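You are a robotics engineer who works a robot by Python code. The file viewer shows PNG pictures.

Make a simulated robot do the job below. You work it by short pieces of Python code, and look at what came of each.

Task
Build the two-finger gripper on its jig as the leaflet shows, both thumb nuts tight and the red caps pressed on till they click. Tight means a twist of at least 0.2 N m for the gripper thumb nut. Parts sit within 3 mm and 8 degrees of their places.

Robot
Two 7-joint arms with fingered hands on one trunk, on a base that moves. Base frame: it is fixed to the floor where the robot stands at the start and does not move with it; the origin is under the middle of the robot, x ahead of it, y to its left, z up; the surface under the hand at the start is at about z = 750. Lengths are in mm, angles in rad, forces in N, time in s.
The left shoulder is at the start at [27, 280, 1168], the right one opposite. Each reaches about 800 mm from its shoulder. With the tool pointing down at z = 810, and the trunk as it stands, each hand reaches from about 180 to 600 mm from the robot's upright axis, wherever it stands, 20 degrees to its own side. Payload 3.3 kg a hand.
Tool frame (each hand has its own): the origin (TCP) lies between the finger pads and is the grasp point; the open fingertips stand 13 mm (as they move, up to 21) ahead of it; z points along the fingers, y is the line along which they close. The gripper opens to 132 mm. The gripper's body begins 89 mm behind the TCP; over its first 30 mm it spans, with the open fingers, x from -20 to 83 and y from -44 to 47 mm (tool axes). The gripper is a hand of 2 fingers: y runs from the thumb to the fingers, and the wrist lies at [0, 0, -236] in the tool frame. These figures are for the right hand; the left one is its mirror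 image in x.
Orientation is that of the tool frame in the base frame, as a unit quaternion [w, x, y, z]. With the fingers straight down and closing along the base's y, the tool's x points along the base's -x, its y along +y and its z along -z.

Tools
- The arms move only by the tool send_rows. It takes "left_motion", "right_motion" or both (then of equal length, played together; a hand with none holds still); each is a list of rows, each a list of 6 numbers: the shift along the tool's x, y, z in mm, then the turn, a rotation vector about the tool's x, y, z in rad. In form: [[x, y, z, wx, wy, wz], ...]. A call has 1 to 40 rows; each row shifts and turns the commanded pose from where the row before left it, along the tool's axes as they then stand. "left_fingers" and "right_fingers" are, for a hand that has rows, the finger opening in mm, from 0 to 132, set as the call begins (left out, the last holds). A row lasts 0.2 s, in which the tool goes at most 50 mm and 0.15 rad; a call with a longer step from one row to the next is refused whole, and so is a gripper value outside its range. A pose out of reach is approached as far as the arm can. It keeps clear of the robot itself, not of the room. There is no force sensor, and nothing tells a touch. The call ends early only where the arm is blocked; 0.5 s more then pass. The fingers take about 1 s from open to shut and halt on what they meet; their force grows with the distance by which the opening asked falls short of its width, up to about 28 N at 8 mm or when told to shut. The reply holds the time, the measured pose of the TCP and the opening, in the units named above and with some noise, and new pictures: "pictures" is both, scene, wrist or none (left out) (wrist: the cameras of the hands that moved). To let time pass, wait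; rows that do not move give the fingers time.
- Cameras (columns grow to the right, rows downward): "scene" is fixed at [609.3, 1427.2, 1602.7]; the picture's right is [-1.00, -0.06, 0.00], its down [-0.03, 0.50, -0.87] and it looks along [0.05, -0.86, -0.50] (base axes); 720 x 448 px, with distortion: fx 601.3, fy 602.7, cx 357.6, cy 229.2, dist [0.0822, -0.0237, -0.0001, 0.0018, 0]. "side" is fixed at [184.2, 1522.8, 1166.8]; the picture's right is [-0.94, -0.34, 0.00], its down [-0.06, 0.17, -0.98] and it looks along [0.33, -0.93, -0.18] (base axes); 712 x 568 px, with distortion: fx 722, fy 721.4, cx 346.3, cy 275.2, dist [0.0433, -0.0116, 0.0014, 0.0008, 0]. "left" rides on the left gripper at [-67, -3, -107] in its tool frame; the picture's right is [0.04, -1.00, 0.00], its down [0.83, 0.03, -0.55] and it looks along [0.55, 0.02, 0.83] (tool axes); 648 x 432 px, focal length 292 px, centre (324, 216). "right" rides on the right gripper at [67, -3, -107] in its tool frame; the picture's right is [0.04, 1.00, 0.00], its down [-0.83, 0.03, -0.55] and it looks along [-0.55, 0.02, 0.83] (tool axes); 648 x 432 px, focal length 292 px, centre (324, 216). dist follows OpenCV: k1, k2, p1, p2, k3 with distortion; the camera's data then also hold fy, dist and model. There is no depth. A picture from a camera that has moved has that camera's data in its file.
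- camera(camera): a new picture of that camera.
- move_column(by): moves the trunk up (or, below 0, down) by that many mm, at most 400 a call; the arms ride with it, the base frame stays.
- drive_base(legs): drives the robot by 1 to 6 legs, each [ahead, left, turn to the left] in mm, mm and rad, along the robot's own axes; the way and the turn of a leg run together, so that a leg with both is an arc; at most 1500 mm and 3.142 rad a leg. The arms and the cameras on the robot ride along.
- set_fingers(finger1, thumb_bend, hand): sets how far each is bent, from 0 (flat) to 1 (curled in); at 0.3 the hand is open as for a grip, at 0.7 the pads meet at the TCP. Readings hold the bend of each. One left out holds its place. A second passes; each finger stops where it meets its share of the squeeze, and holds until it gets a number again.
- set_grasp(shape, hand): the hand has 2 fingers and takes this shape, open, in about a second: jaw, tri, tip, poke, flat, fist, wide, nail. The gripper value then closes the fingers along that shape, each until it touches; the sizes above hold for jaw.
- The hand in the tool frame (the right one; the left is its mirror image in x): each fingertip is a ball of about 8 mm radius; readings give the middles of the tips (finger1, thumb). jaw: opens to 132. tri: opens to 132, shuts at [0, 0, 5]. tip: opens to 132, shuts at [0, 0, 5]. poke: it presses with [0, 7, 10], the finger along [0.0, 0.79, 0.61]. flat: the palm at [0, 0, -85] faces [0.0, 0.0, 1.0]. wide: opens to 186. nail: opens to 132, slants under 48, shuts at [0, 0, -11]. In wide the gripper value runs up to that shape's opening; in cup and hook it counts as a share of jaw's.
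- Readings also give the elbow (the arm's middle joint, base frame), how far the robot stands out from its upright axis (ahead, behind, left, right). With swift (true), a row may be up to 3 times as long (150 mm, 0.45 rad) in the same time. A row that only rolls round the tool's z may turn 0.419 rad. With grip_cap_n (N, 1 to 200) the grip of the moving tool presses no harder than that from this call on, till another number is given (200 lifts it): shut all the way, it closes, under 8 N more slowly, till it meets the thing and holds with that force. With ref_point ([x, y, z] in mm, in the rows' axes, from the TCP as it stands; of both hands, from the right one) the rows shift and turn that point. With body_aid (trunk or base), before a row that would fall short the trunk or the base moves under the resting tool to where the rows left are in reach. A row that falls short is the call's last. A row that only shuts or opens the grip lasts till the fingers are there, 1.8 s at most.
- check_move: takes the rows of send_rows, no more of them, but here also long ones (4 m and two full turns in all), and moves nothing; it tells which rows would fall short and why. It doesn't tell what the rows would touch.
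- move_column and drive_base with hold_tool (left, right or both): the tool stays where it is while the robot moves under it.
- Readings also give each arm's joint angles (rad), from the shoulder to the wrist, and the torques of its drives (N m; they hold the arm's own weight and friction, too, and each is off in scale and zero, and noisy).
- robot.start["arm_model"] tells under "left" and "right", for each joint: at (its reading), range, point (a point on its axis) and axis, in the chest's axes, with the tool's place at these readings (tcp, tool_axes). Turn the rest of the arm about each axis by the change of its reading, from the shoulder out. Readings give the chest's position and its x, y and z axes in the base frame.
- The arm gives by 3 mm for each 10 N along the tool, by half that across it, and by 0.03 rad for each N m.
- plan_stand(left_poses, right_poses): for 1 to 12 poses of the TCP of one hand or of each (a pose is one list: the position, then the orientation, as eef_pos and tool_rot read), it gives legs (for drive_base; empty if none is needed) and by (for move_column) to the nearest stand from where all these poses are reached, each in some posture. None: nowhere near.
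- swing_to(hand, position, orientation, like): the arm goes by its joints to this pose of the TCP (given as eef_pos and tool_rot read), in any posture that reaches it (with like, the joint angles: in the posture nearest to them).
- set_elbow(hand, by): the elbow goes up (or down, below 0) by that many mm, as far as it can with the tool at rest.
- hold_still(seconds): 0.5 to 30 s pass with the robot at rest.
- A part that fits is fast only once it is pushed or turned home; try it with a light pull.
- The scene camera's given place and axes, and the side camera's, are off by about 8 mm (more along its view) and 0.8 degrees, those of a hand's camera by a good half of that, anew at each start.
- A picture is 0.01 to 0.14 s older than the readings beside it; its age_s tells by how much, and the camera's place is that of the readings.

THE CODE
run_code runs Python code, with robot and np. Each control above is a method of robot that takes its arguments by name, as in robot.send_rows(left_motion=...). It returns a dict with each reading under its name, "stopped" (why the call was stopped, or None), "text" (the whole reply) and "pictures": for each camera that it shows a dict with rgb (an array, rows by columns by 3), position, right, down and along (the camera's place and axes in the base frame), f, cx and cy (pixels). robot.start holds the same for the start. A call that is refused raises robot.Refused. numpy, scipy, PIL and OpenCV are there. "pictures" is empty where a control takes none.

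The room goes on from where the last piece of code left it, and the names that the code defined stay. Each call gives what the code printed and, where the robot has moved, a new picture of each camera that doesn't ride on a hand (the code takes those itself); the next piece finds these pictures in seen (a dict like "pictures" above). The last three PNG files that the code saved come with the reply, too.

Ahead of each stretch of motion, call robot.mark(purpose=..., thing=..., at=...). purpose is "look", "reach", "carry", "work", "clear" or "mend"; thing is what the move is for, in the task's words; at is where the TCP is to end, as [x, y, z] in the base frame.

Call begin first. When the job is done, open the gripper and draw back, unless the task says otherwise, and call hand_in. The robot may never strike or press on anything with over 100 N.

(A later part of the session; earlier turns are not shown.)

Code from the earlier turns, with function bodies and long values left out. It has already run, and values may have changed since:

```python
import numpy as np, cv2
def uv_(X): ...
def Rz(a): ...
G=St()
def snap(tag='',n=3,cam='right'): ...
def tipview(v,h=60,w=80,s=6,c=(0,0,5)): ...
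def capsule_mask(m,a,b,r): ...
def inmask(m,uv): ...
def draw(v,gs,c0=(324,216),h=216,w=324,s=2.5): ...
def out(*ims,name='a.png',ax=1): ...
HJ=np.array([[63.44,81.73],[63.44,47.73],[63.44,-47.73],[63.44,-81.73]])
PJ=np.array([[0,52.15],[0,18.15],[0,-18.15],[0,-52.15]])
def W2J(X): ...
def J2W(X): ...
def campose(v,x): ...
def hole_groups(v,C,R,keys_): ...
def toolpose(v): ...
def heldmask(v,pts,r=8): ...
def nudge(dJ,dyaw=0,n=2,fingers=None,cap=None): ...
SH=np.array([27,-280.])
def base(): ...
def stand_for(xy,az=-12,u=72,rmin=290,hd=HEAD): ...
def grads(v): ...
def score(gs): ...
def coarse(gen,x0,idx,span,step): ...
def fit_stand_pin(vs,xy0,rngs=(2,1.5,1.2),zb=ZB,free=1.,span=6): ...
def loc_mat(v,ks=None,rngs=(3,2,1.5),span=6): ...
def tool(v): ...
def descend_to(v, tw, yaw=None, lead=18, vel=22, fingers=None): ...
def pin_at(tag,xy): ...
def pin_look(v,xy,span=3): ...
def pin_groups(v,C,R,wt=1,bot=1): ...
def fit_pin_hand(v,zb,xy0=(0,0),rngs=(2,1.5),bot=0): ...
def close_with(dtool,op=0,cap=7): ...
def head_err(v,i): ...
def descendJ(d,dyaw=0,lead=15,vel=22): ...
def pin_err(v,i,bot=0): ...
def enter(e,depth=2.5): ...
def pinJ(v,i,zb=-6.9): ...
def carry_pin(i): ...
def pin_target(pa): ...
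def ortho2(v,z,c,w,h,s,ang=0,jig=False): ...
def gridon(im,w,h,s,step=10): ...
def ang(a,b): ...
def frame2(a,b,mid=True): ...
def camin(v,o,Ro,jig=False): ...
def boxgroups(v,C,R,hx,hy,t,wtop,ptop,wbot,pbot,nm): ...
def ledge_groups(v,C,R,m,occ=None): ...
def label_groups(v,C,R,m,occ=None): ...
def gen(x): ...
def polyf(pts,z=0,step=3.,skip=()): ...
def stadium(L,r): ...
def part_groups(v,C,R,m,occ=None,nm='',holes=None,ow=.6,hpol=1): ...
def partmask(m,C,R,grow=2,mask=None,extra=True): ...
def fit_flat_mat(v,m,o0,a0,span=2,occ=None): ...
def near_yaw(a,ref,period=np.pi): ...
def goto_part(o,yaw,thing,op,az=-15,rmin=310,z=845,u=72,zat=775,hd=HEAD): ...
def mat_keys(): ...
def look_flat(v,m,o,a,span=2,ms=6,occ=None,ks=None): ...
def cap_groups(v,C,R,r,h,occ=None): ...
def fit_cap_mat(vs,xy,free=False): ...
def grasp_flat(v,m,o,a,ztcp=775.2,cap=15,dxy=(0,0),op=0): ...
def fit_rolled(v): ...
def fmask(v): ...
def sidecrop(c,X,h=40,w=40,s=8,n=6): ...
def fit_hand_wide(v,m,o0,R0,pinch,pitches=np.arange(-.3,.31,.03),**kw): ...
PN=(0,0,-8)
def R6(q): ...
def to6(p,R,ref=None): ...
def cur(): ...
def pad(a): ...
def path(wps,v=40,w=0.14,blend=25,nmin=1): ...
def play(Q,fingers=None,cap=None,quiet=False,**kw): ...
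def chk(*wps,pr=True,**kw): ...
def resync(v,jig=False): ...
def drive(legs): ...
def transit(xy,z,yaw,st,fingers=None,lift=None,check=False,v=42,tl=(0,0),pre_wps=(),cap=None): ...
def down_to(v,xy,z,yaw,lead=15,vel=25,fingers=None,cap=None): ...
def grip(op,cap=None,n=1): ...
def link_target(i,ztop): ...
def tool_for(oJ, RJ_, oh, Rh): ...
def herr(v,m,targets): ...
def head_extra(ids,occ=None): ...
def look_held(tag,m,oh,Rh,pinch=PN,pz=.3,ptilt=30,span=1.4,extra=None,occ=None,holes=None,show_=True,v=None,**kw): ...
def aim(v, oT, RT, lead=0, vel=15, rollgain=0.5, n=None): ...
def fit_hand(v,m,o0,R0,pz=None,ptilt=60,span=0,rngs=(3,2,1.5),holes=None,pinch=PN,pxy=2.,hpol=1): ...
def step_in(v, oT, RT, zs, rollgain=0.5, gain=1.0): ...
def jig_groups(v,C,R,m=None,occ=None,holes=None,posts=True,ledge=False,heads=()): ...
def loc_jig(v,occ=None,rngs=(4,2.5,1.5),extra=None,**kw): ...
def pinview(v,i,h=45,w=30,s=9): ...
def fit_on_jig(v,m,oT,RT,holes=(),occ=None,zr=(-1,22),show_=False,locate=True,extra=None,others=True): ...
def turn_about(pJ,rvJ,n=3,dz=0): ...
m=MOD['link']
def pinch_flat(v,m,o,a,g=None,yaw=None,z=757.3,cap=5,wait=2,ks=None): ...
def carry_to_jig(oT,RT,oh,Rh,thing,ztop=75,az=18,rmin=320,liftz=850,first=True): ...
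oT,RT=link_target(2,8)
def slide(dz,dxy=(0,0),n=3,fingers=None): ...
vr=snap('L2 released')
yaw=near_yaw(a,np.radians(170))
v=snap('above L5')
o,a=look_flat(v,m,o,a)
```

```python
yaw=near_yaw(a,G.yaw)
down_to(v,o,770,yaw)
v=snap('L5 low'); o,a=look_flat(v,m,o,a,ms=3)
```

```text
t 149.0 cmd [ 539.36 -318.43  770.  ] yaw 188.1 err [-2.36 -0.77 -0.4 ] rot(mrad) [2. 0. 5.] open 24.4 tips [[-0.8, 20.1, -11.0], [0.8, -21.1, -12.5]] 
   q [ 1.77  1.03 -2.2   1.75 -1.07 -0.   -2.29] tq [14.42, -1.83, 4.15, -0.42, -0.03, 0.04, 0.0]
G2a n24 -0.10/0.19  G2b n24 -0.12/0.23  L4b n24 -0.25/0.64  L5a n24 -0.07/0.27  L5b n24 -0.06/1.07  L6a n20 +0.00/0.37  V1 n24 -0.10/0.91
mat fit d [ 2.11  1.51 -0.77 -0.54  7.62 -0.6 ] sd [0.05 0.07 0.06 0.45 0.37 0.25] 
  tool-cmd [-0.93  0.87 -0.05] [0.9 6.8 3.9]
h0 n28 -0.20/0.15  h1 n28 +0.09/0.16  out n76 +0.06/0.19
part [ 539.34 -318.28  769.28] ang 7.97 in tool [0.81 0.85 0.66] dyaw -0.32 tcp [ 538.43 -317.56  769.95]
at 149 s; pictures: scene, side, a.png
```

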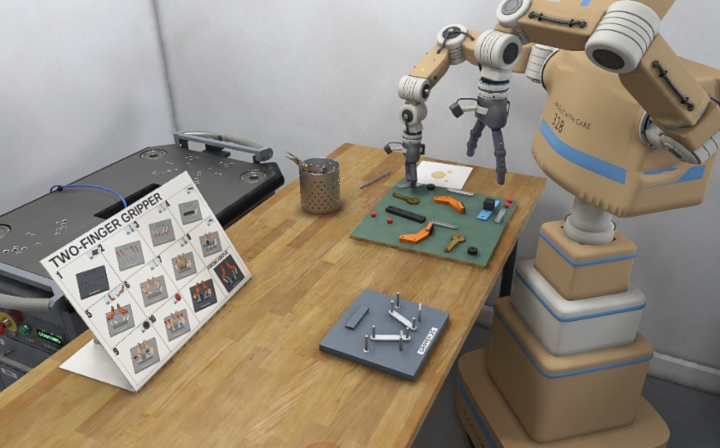

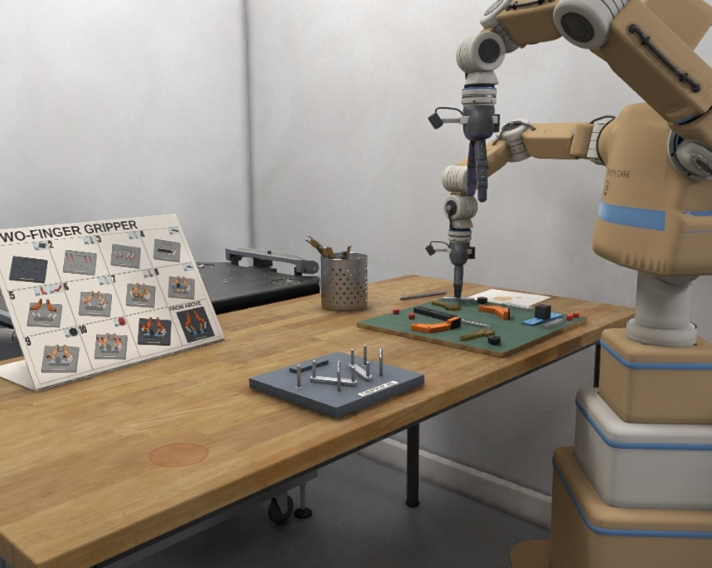

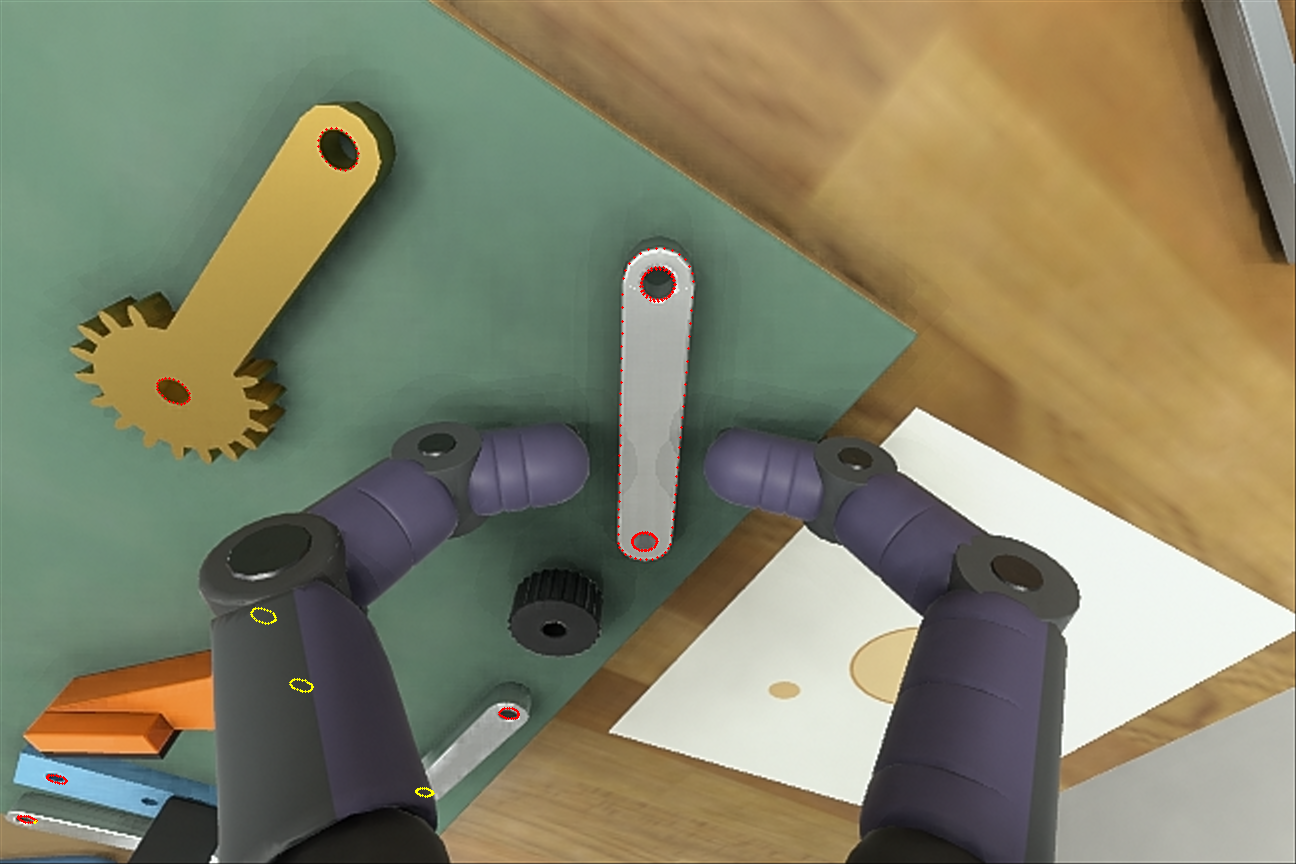

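```python
def pinch_flat(v,m,o,a,g=None,yaw=None,z=757.3,cap=5,wait=2,ks=None,cap2=None):
    g=o if g is None else g; yaw=near_yaw(a,G.yaw) if yaw is None else yaw
    resync(v); s=cur(); t=np.r_[g[:2],z,yaw,0,0]
    play([np.r_[t[:2],s[2]+(z-s[2])*k,t[3:]] for k in (.45,.8,1)],quiet=True)
    grip(0,cap)
    if wait: grip(0,cap2 or cap,wait)
    vg=snap('gripped'); gm=loc_mat(vg,ks or mat_keys(),span=2); o,a,gs=fit_flat_mat(vg,m,o,a,2.1)
    tp,tR=tool(vg); oh,Rh=tR.T@(o-tp),tR.T@Rz(a); print('tcp',tp,'part in tool',oh,'opening',G.last['right_opening'])
    out(draw(vg,gs+gm,s=2),name='b.png'); vg['part']=(oh,Rh); return vg,oh,Rh
G.gone.add('L5')
g=o+2.0*np.array([np.cos(G.yaw),np.sin(G.yaw),0])
vg,oh,Rh=pinch_flat(v,m,o,a,g=g,cap2=9,wait=3)
print(Rh.round(2))
out(tipview(vg,h=50,w=80,s=7,c=(0,0,-8)),name='c.png')
```

```text
t 150.5 cmd [ 537.36 -318.56  757.3 ] yaw 188.0 err [ 0.24 -2.54  1.3 ] rot(mrad) [ -5. -10.  -3.] open 15.0 tips [[-0.6, 14.2, -10.8], [-0.1, -15.7, -11.0]] 
   q [ 1.74  1.02 -2.21  1.73 -1.04 -0.03 -2.29] tq [12.0, -1.18, 3.2, 0.44, -0.06, -0.09, 0.04]
t 151.6 cmd [ 537.36 -318.56  757.3 ] yaw 188.0 err [-1.26 -1.64  1.1 ] rot(mrad) [-5. -8. -3.] open 10.6 tips [[0.0, 10.0, -12.0], [-0.5, -15.1, -13.0]] 
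   q [ 1.73  1.02 -2.21  1.73 -1.04 -0.03 -2.29] tq [13.37, -1.01, 3.74, 0.56, -0.15, -0.01, -0.02]
G2a n24 -0.07/0.15  G2b n24 -0.07/0.09  L4b n24 -0.13/0.14  V1 n24 -0.17/0.13
mat fit d [ 3.13  1.58 -2.34  2.06  7.61  3.1 ] sd [0.04 0.08 0.09 0.41 0.41 0.27] 
  tool-cmd [ 1.3  -0.39 -0.54] [-2.8 -0.3  1.1]
h0 n28 -0.12/0.19  h1 n28 +0.07/0.15  out n61 -0.04/0.25
tcp [ 538.66 -318.96  756.76] part in tool [  1.16  -2.8  -12.53] opening 10.6
[[ 1. -0. -0.]
 [-0. -1.  0.]
 [-0. -0. -1.]]
at 152 s; pictures: scene, side, b.png, c.png
```

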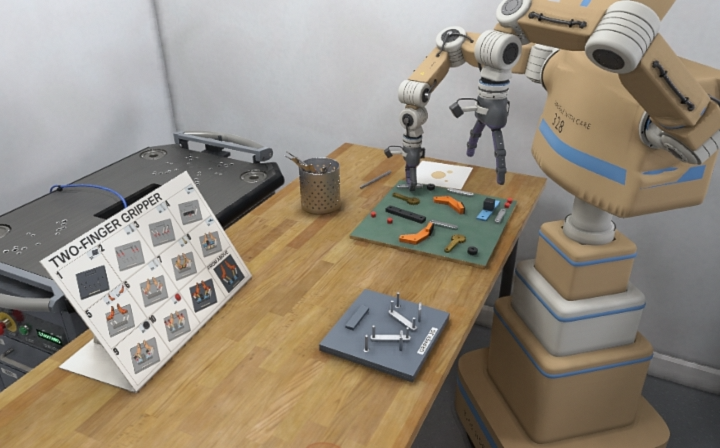

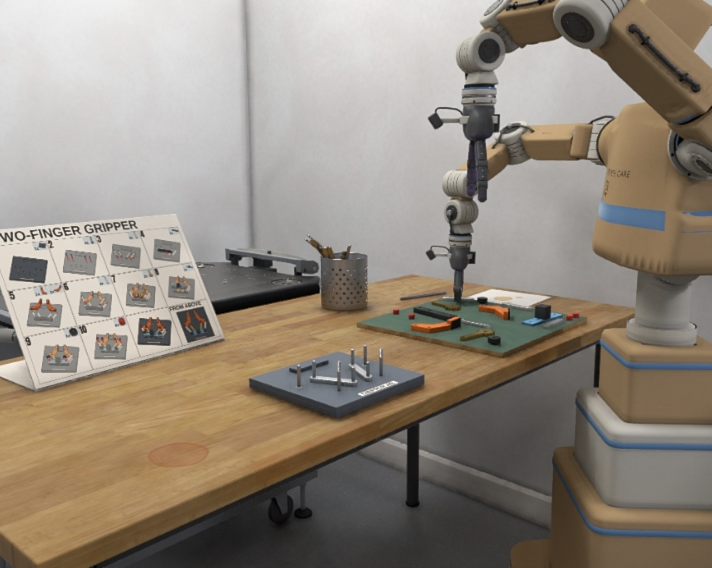

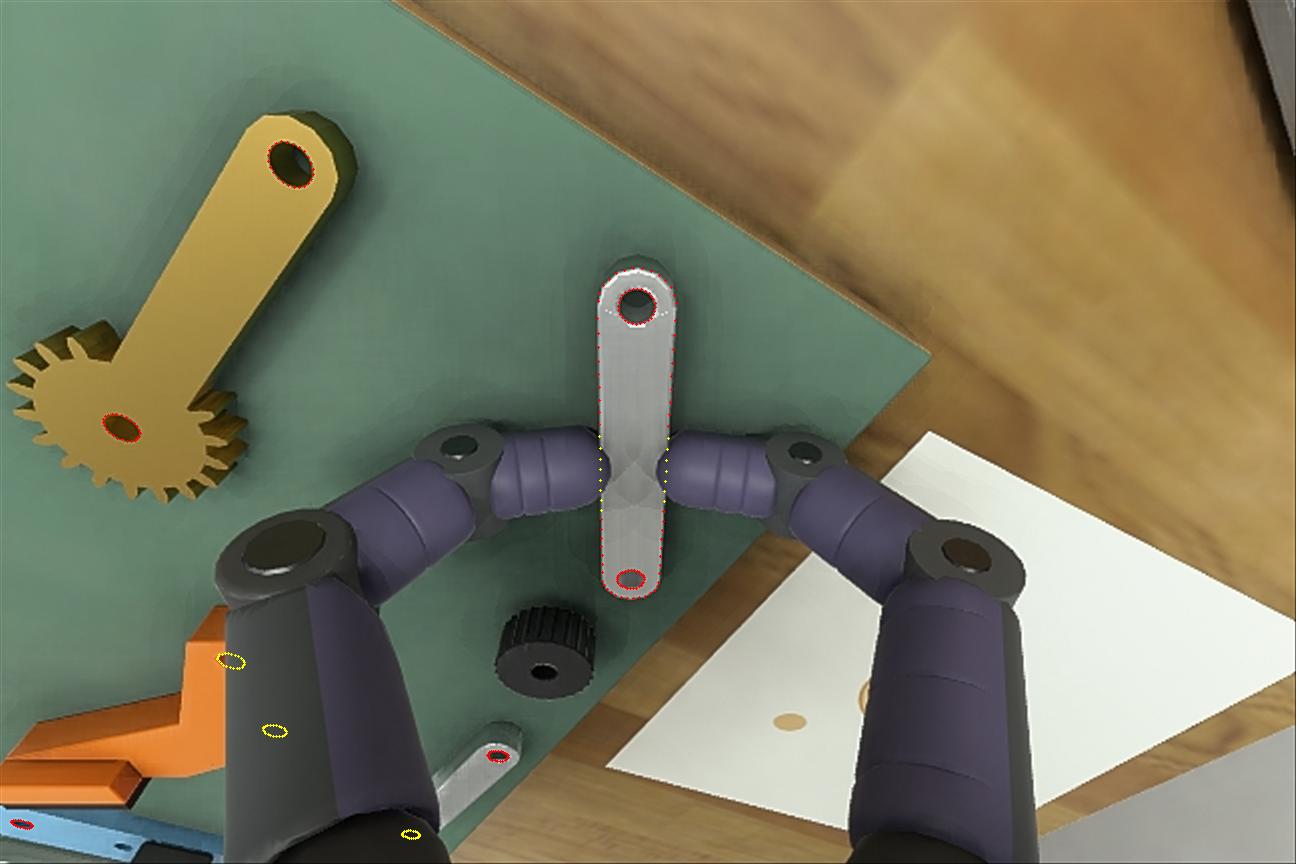

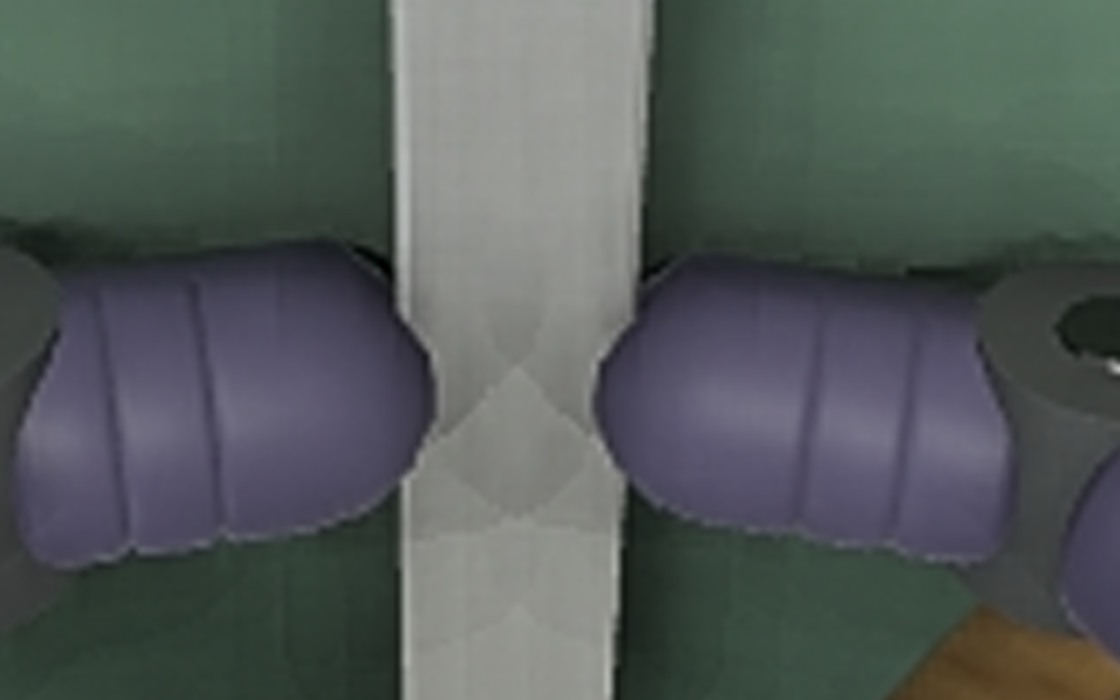

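```python
oT,RT=link_target(0,8)
r=carry_to_jig(oT,RT,oh+[0,0,1.5],Rh,'link',ztop=76)
v=snap('L5 above jig')
oh,Rh=fit_hand_wide(v,m,np.r_[oh[:2],-10.3],Rh,PN,pitches=np.arange(-.15,.16,.03))
v,oh,Rh=look_held('',m,oh,Rh,extra=head_extra([0,3]),v=v)
E=herr(v,m,[PJ[0],HJ[0]])
```

```text
stand [286.02 482.11   0.3 ] 320 30.439662248931672 q [610.33 460.63 834.98   3.16  -0.    -0.  ]
base [280.5  476.2    0.31] None
t 159.0 cmd [604.97 457.41 834.98] yaw 181.8 err [ 1.13  0.89 -0.58] rot(mrad) [ 1. -8. -1.] open 8.3 tips [[0.4, 10.5, -10.6], [0.4, -15.3, -11.9]] 
   q [ 1.79  0.17 -1.91  2.04 -1.22  0.02 -1.02] tq [15.31, -1.14, 4.23, 0.28, 0.13, 0.03, 0.02]
coarse 63.46433183156035 -0.03 [-0.7   0.7  -0.01]
h0 n28 -0.08/0.17  h1 n28 +0.30/0.23  out n60 -0.11/0.40
in hand o [  0.93  -2.27 -10.65] zp -10.60 pitch 13 roll 28 change [ 0.44 -0.23 -0.33] [25.4 17.   0.1]
h0 n28 -0.08/0.17  h1 n28 +0.30/0.23  out n60 -0.11/0.40
in hand o [  0.94  -2.27 -10.66] zp -10.61 pitch 13 roll 28 change [ 0.01 -0.   -0.01] [ 0.1  0.1 -0. ]
e-x n18 +0.06/0.10  e+x n13 +0.00/0.06  e+y n40 -0.08/0.10  e-y n34 -0.02/0.11  lab n2 -0.16/0.30  head n34 +0.27/0.69
jig fit d [-0.54 -2.46  0.38  3.31 -0.38 -1.12] sd [0.22 0.28 0.24 1.36 0.98 0.56] 
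  tcpJ [28.73 57.98 64.76] tool-cmd [ 0.15 -0.96 -0.21] [ 3.1 -9.7 -1.6]
hole bottoms - pins: [[-3.21, -6.58, 67.54], [-3.42, -6.14, 67.33]] tilt mrad [-3. 28.]
at 159 s; pictures: scene, side, a.png
```

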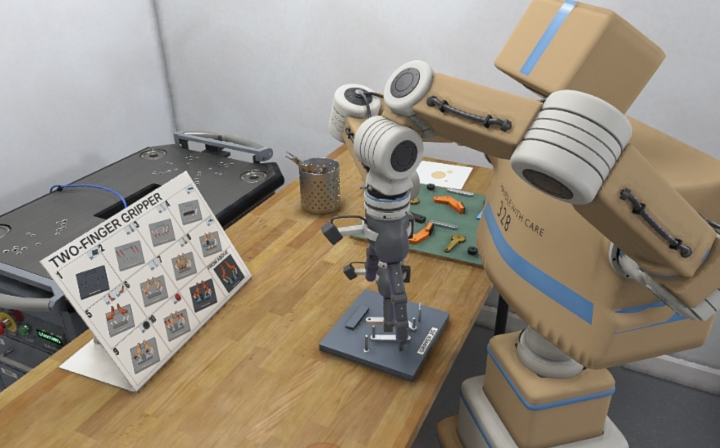

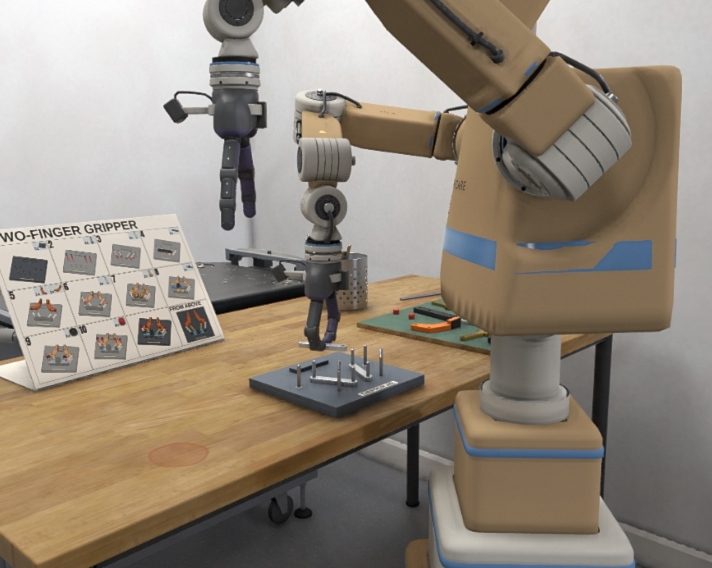

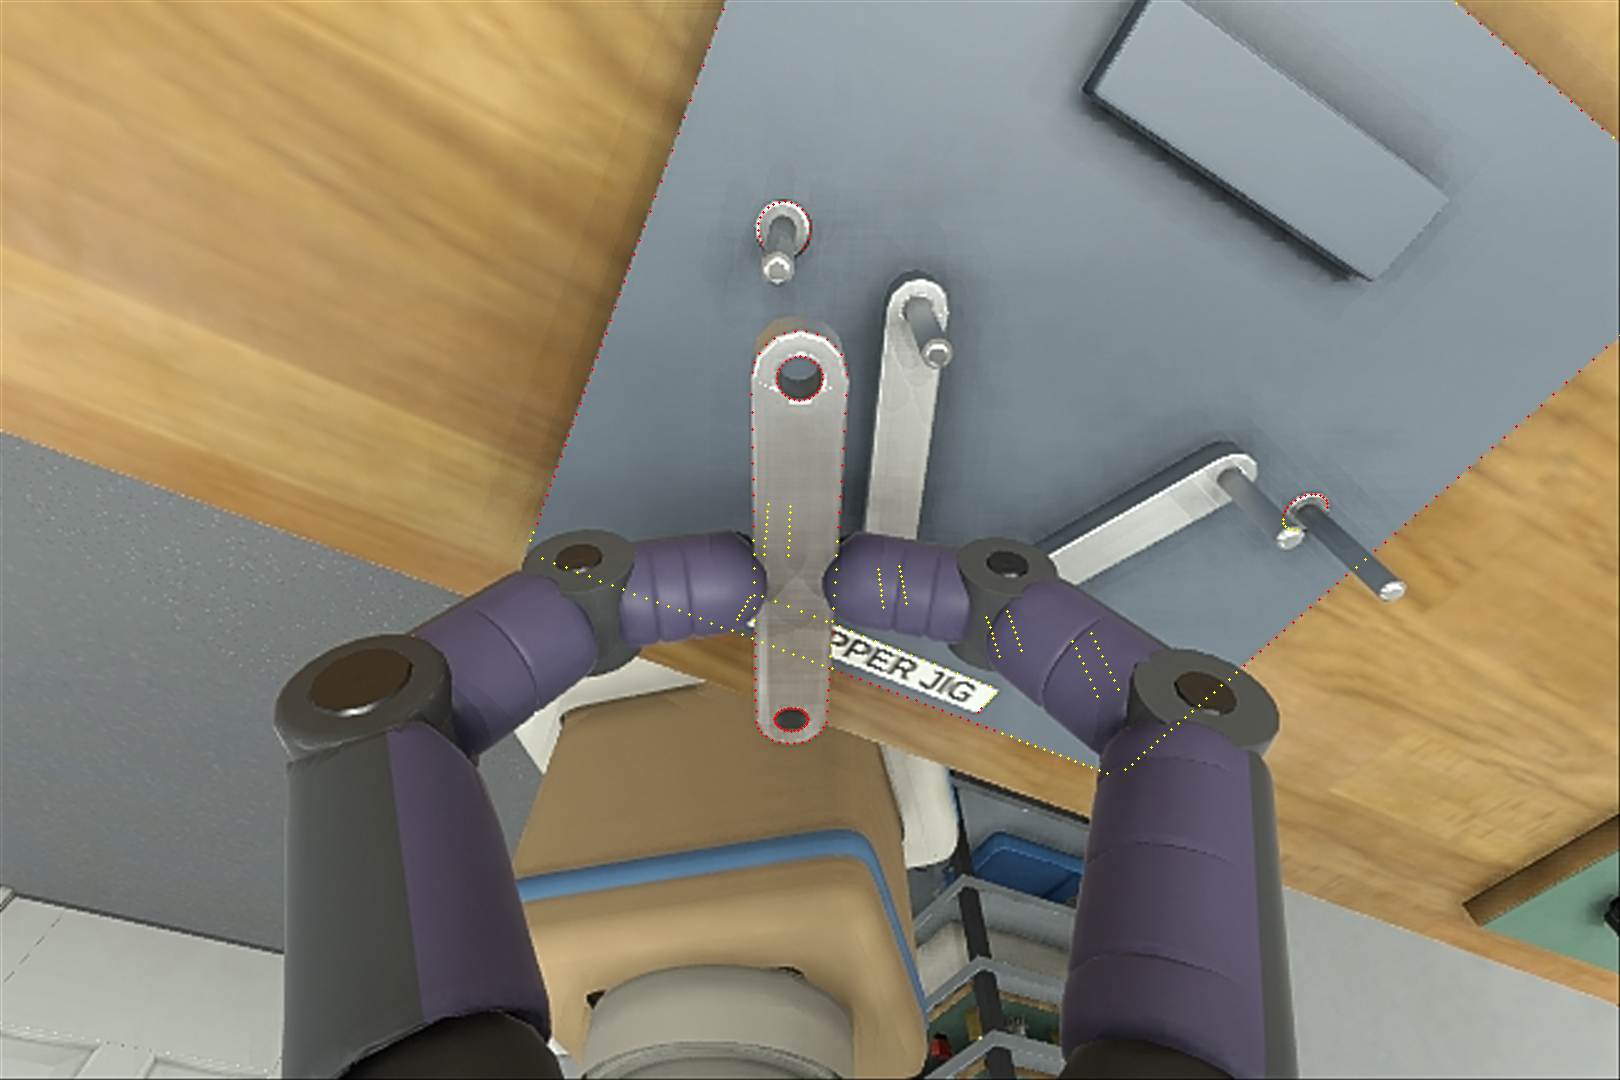

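```python
aim(v,np.r_[oT[:2],61.5],RT,lead=5)
v,oh,Rh=look_held('L5 near',m,oh,Rh,extra=head_extra([0,3]))
E=herr(v,m,[PJ[0],HJ[0]])
```

```text
t 160.3 cmd [610.68 461.05 820.86] yaw 181.3 err [ 2.12  2.75 -0.66] rot(mrad) [-4.  1.  3.] open 8.3 tips [[0.4, 10.5, -10.6], [0.4, -15.3, -11.9]] 
   q [ 1.76  0.14 -1.94  1.96 -1.22  0.01 -1.06] tq [16.69, -1.42, 4.39, -0.11, -0.02, -0.01, 0.03]
h0 n28 -0.07/0.17  h1 n28 +0.31/0.18  out n61 -0.20/0.42
in hand o [  0.89  -2.28 -10.58] zp -10.53 pitch 14 roll 27 change [-0.05 -0.    0.08] [-1.  -1.  -0.2]
e-x n29 +0.01/0.09  e+x n12 -0.02/0.03  e+y n36 -0.04/0.13  e-y n28 -0.03/0.19  lab n17 -0.05/0.13  post n2 -0.19/0.12  head n35 +0.34/0.51
jig fit d [-0.41 -1.55  0.27  3.06 -0.76 -0.91] sd [0.21 0.18 0.18 0.91 0.96 0.6 ] 
  tcpJ [32.61 66.74 50.53] tool-cmd [ 1.49  1.9  -0.33] [-1.2 -1.8  2.1]
hole bottoms - pins: [[0.53, 2.34, 53.06], [0.47, 2.49, 53.11]] tilt mrad [ 1. 12.]
at 160 s; pictures: scene, side, a.png
```

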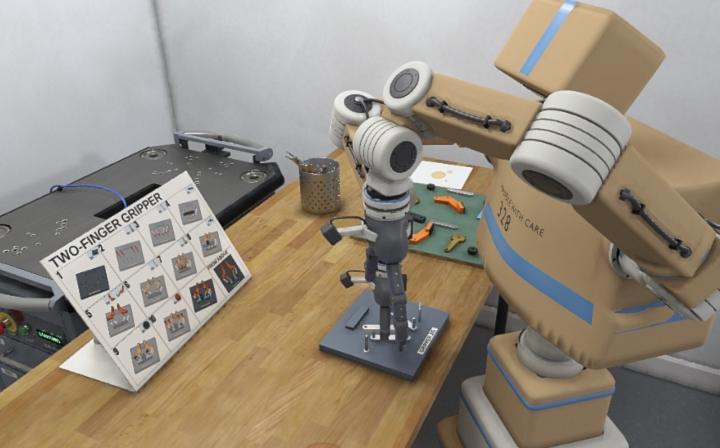

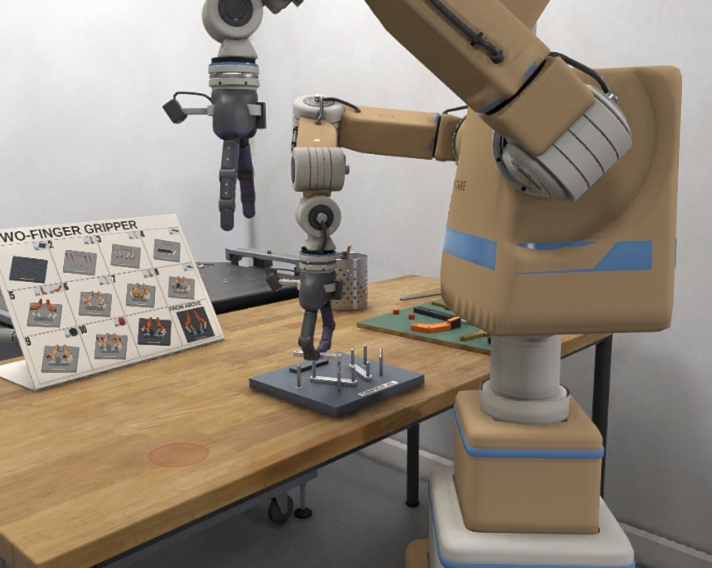

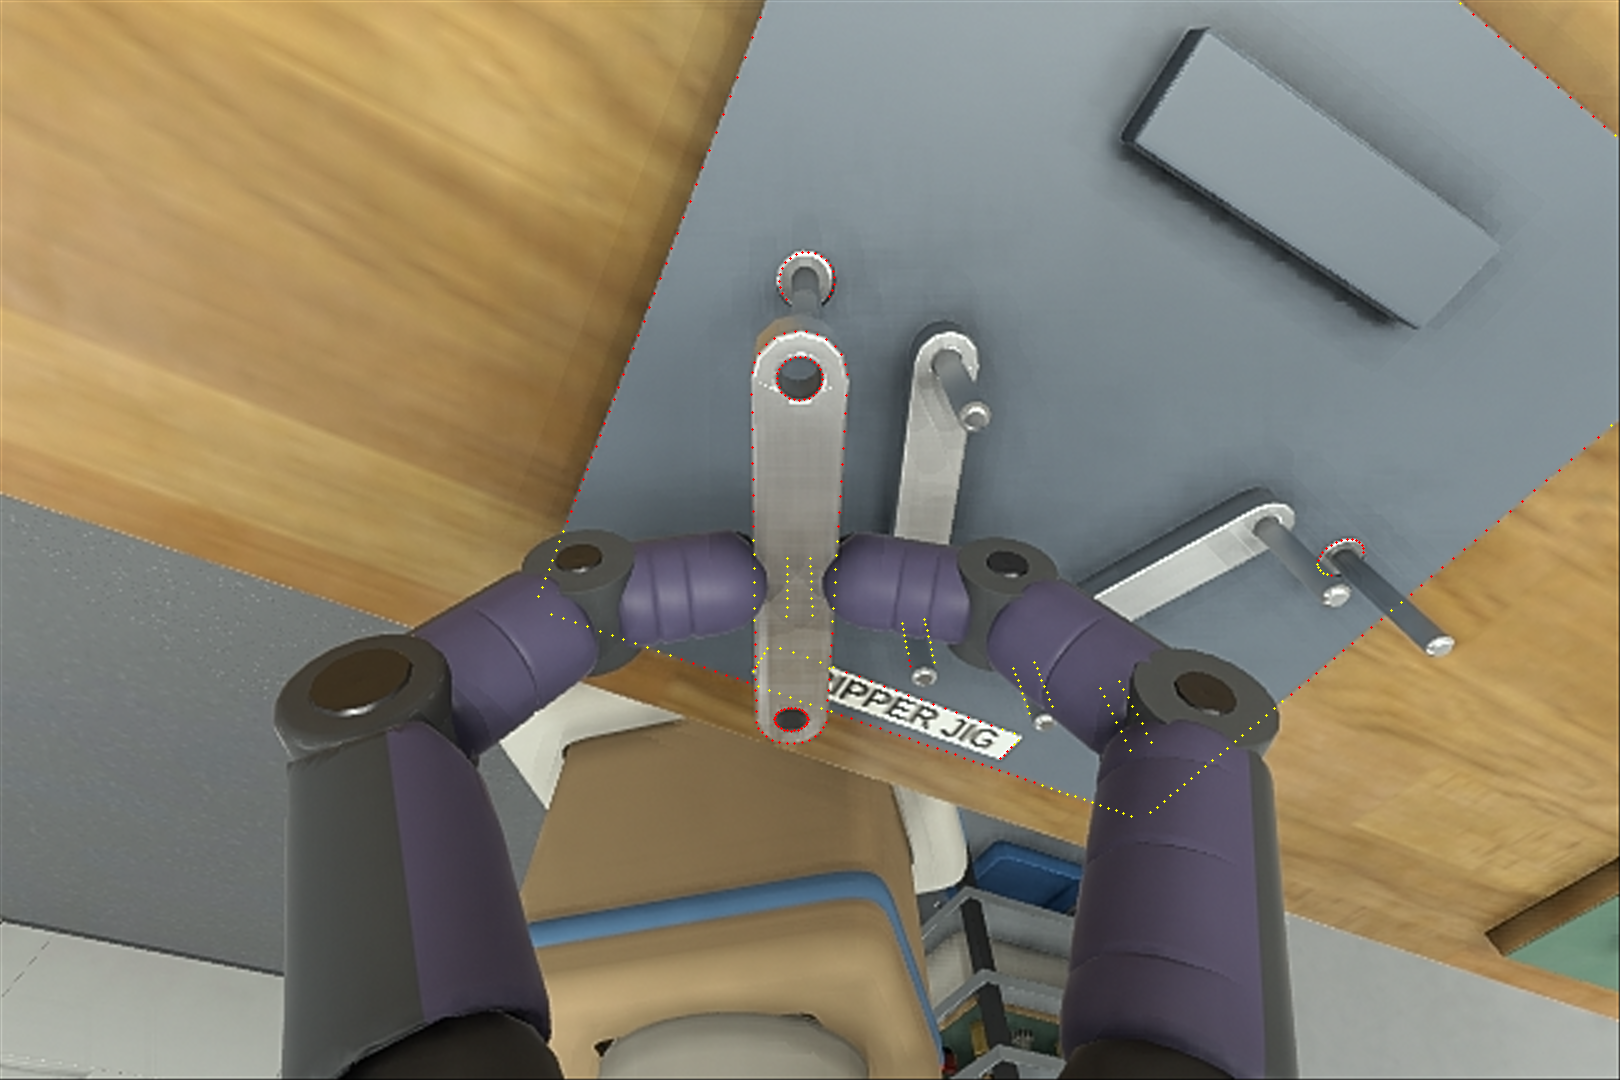

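```python
step_in(v,oT,RT,[60.5,59.7],gain=.85,rollgain=.3)
v,oh,Rh=look_held('L5 tip',m,oh,Rh,extra=head_extra([0,3]))
E=herr(v,m,[PJ[0],HJ[0]])
```

```text
t 161.0 cmd [610.95 461.28 819.15] yaw 181.3 err [ 0.75  0.82 -0.55] rot(mrad) [1. 2. 3.] open 8.3 tips [[0.4, 10.5, -10.6], [0.4, -15.3, -11.9]] 
   q [ 1.76  0.14 -1.94  1.97 -1.22 -0.   -1.06] tq [16.48, -1.0, 4.65, 0.13, 0.01, 0.06, 0.0]
h0 n28 -0.04/0.11  h1 n28 +0.30/0.18  out n61 -0.18/0.39
in hand o [  0.9   -2.28 -10.59] zp -10.55 pitch 14 roll 25 change [ 0.01  0.01 -0.02] [-2.3 -0.1 -0.2]
e-x n30 -0.02/0.07  e+x n11 -0.02/0.05  e+y n36 -0.07/0.10  e-y n28 -0.05/0.18  lab n20 -0.01/0.21  post n2 -0.84/0.32  head n35 +0.37/0.68
jig fit d [-0.41 -1.32  0.5   3.53 -0.47 -1.48] sd [0.2  0.18 0.18 0.92 0.95 0.6 ] 
  tcpJ [32.28 64.54 49.07] tool-cmd [ 0.04 -0.22 -0.08] [ 3.8 -1.   1.7]
hole bottoms - pins: [[0.22, 0.13, 51.6], [0.16, 0.27, 51.68]] tilt mrad [ 1. 10.]
at 161 s; pictures: scene, side, a.png
```

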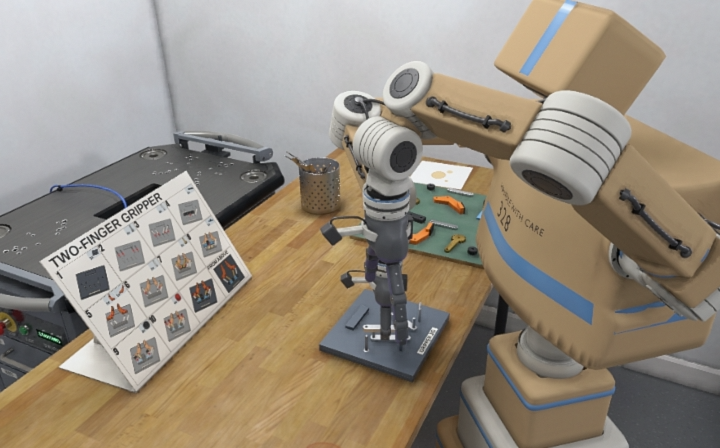

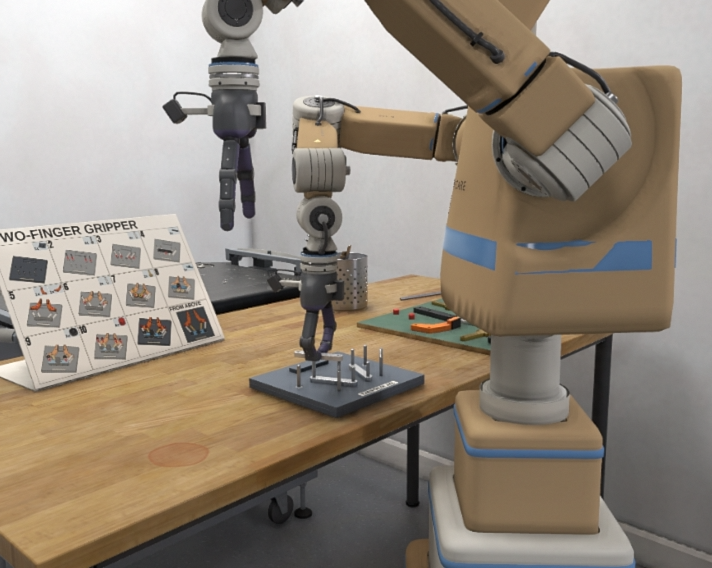

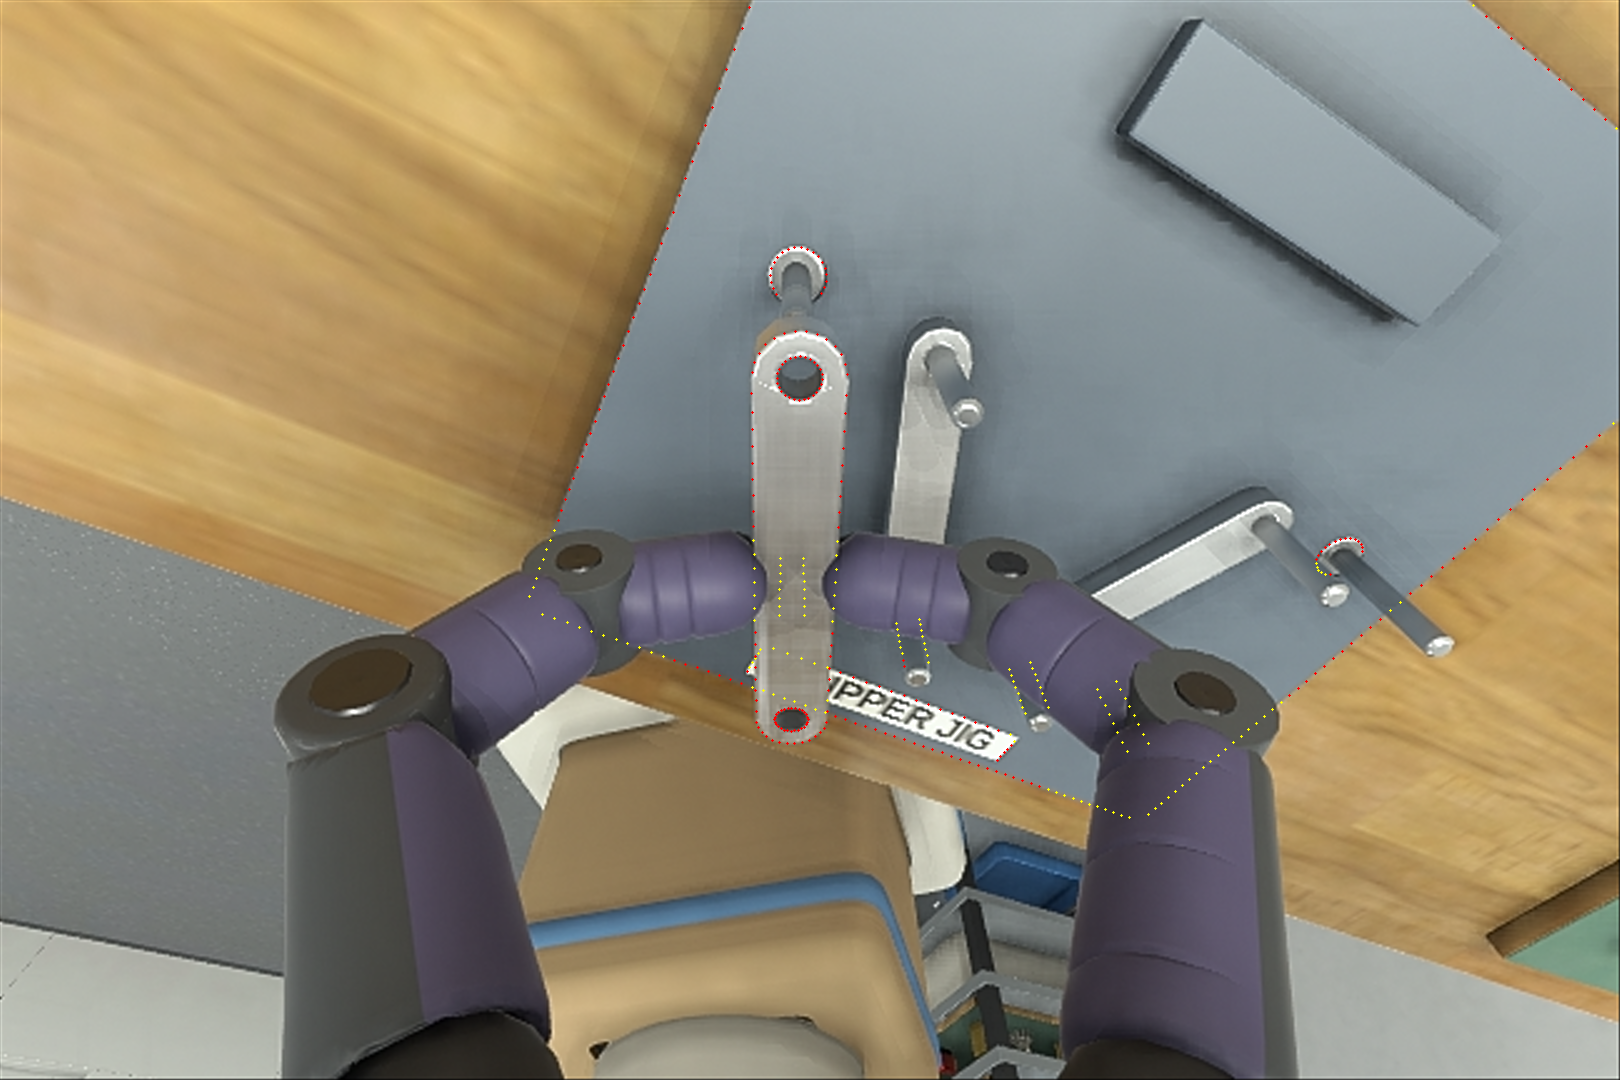

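```python
def look_on(tag,m,oh,Rh,extra=None,holes=None,pinch=PN,pitches=np.arange(-.09,.1,.015),ptilt=60):
    v=snap(tag); oh,Rh=fit_hand_wide(v,m,oh,Rh,pinch,pitches=pitches,holes=holes,ptilt=ptilt)
    return look_held('',m,oh,Rh,pinch=pinch,span=0,extra=extra,holes=holes,ptilt=ptilt,v=v)
slide(-8,n=3)
v,oh,Rh=look_on('L5 on post',m,oh,Rh,extra=head_extra([0,3]),holes=[1])
E=herr(v,m,[PJ[0],HJ[0]])
```

```text
t 162.1 cmd [610.95 461.28 811.15] yaw 181.3 err [ 1.95  1.32 -1.15] rot(mrad) [1. 2. 3.] open 8.4 tips [[0.4, 10.5, -10.6], [0.4, -15.3, -11.9]] 
   q [ 1.74  0.14 -1.95  1.96 -1.21 -0.02 -1.07] tq [16.01, -0.74, 4.13, 0.06, 0.05, -0.19, 0.02]
coarse 66.34325987206846 -0.015 [ 0.    0.   -1.34]
h1 n28 +0.32/0.20  out n61 -0.00/0.39
in hand o [  0.88  -2.35 -10.53] zp -10.53 pitch 25 roll 11 change [-0.03 -0.03  0.02] [-14.    4.    5.4]
h1 n28 +0.32/0.20  out n61 -0.00/0.39
in hand o [  0.88  -2.35 -10.53] zp -10.53 pitch 25 roll 11 change [ 0. -0. -0.] [0. 0. 0.]
e-x n32 -0.00/0.12  e+x n7 +0.02/0.04  e+y n33 -0.05/0.09  e-y n26 -0.04/0.11  lab n21 -0.11/0.13  post n5 -0.72/0.41  head n35 +0.35/0.60
jig fit d [-1.02 -1.75  0.57  3.18  0.76 -2.  ] sd [0.19 0.16 0.16 0.84 0.91 0.62] 
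  tcpJ [32.05 65.15 41.01] tool-cmd [ 0.07  0.43 -0.15] [4.2 0.5 1.4]
hole bottoms - pins: [[0.02, 0.44, 43.92], [-0.26, 1.03, 43.11]] tilt mrad [-12.  -4.]
at 162 s; pictures: scene, side, a.png
```

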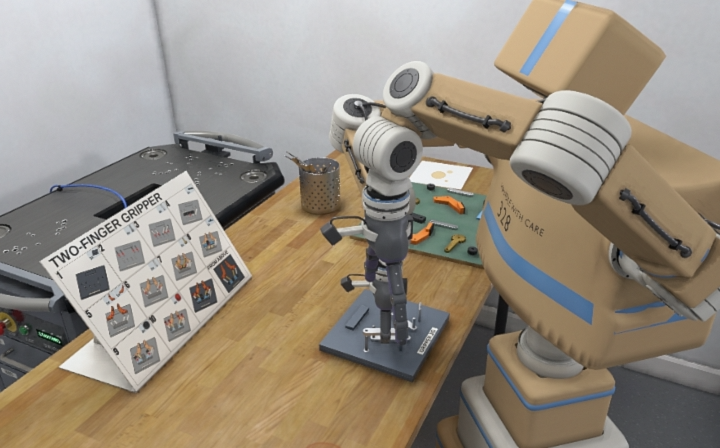

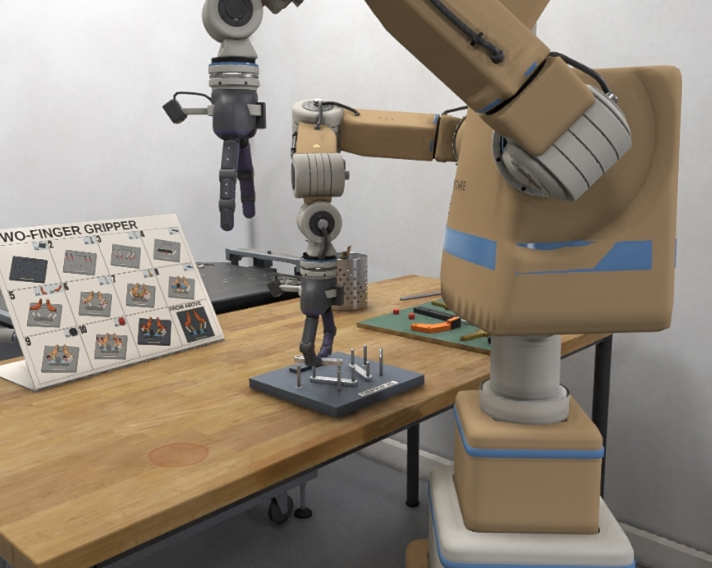

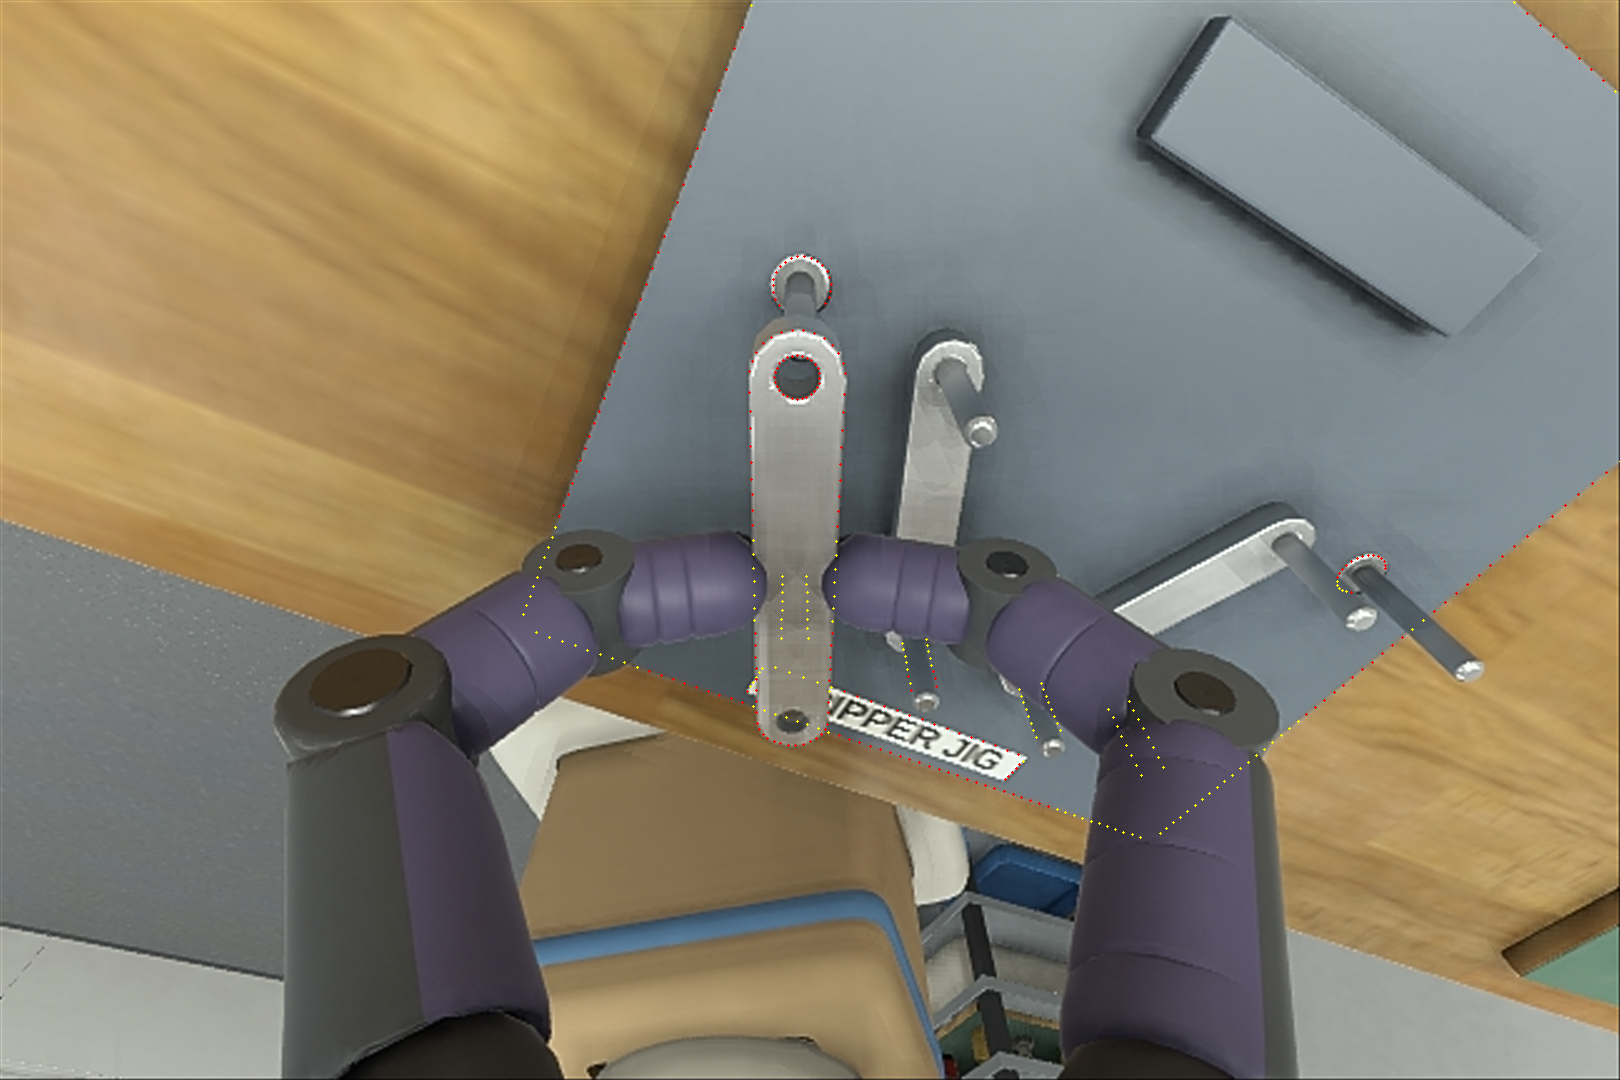

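```python
slide(-11.5,(0.05,-.55),n=4)
v,oh,Rh=look_on('L5 on both',m,oh,Rh,extra=head_extra([3]),holes=[])
E=herr(v,m,[PJ[0],HJ[0]])
```

```text
t 163.2 cmd [610.78 460.76 799.65] yaw 181.3 err [ 0.22  1.34 -1.05] rot(mrad) [-1.  2.  5.] open 8.4 tips [[0.4, 10.5, -10.6], [0.4, -15.3, -11.9]] 
   q [ 1.71  0.13 -1.97  1.94 -1.2  -0.05 -1.08] tq [15.4, -1.1, 4.27, 0.72, 0.21, 0.03, -0.05]
coarse 45.0979854304223 0.0 [ 0.7   0.   -0.01]
out n56 +0.10/0.42
in hand o [  1.01  -2.38 -10.01] zp -10.02 pitch 40 roll 10 change [-0.63 -0.04  0.5 ] [ -0.7 -15.2   7.7]
out n56 +0.08/0.31
in hand o [  0.58  -2.33 -10.12] zp -10.17 pitch 85 roll 2 change [-0.52  0.08 -0.18] [ -8.7 -44.7  -3.4]
e-x n33 -0.04/0.12  e+x n1 -0.09/0.00  e+y n31 -0.01/0.10  e-y n24 -0.01/0.09  lab n23 -0.10/0.24  post n5 -0.60/0.26  head n13 +0.33/0.43
jig fit d [-0.04 -1.35  0.41  2.11  1.06 -1.86] sd [0.26 0.15 0.19 0.88 1.1  0.75] 
  tcpJ [31.52 64.45 29.18] tool-cmd [-0.53  0.52 -0.48] [2.1 0.8 2.6]
hole bottoms - pins: [[-1.17, -0.51, 33.8], [-1.47, -0.28, 28.77]] tilt mrad [-72. -15.]
at 163 s; pictures: scene, side, a.png
```

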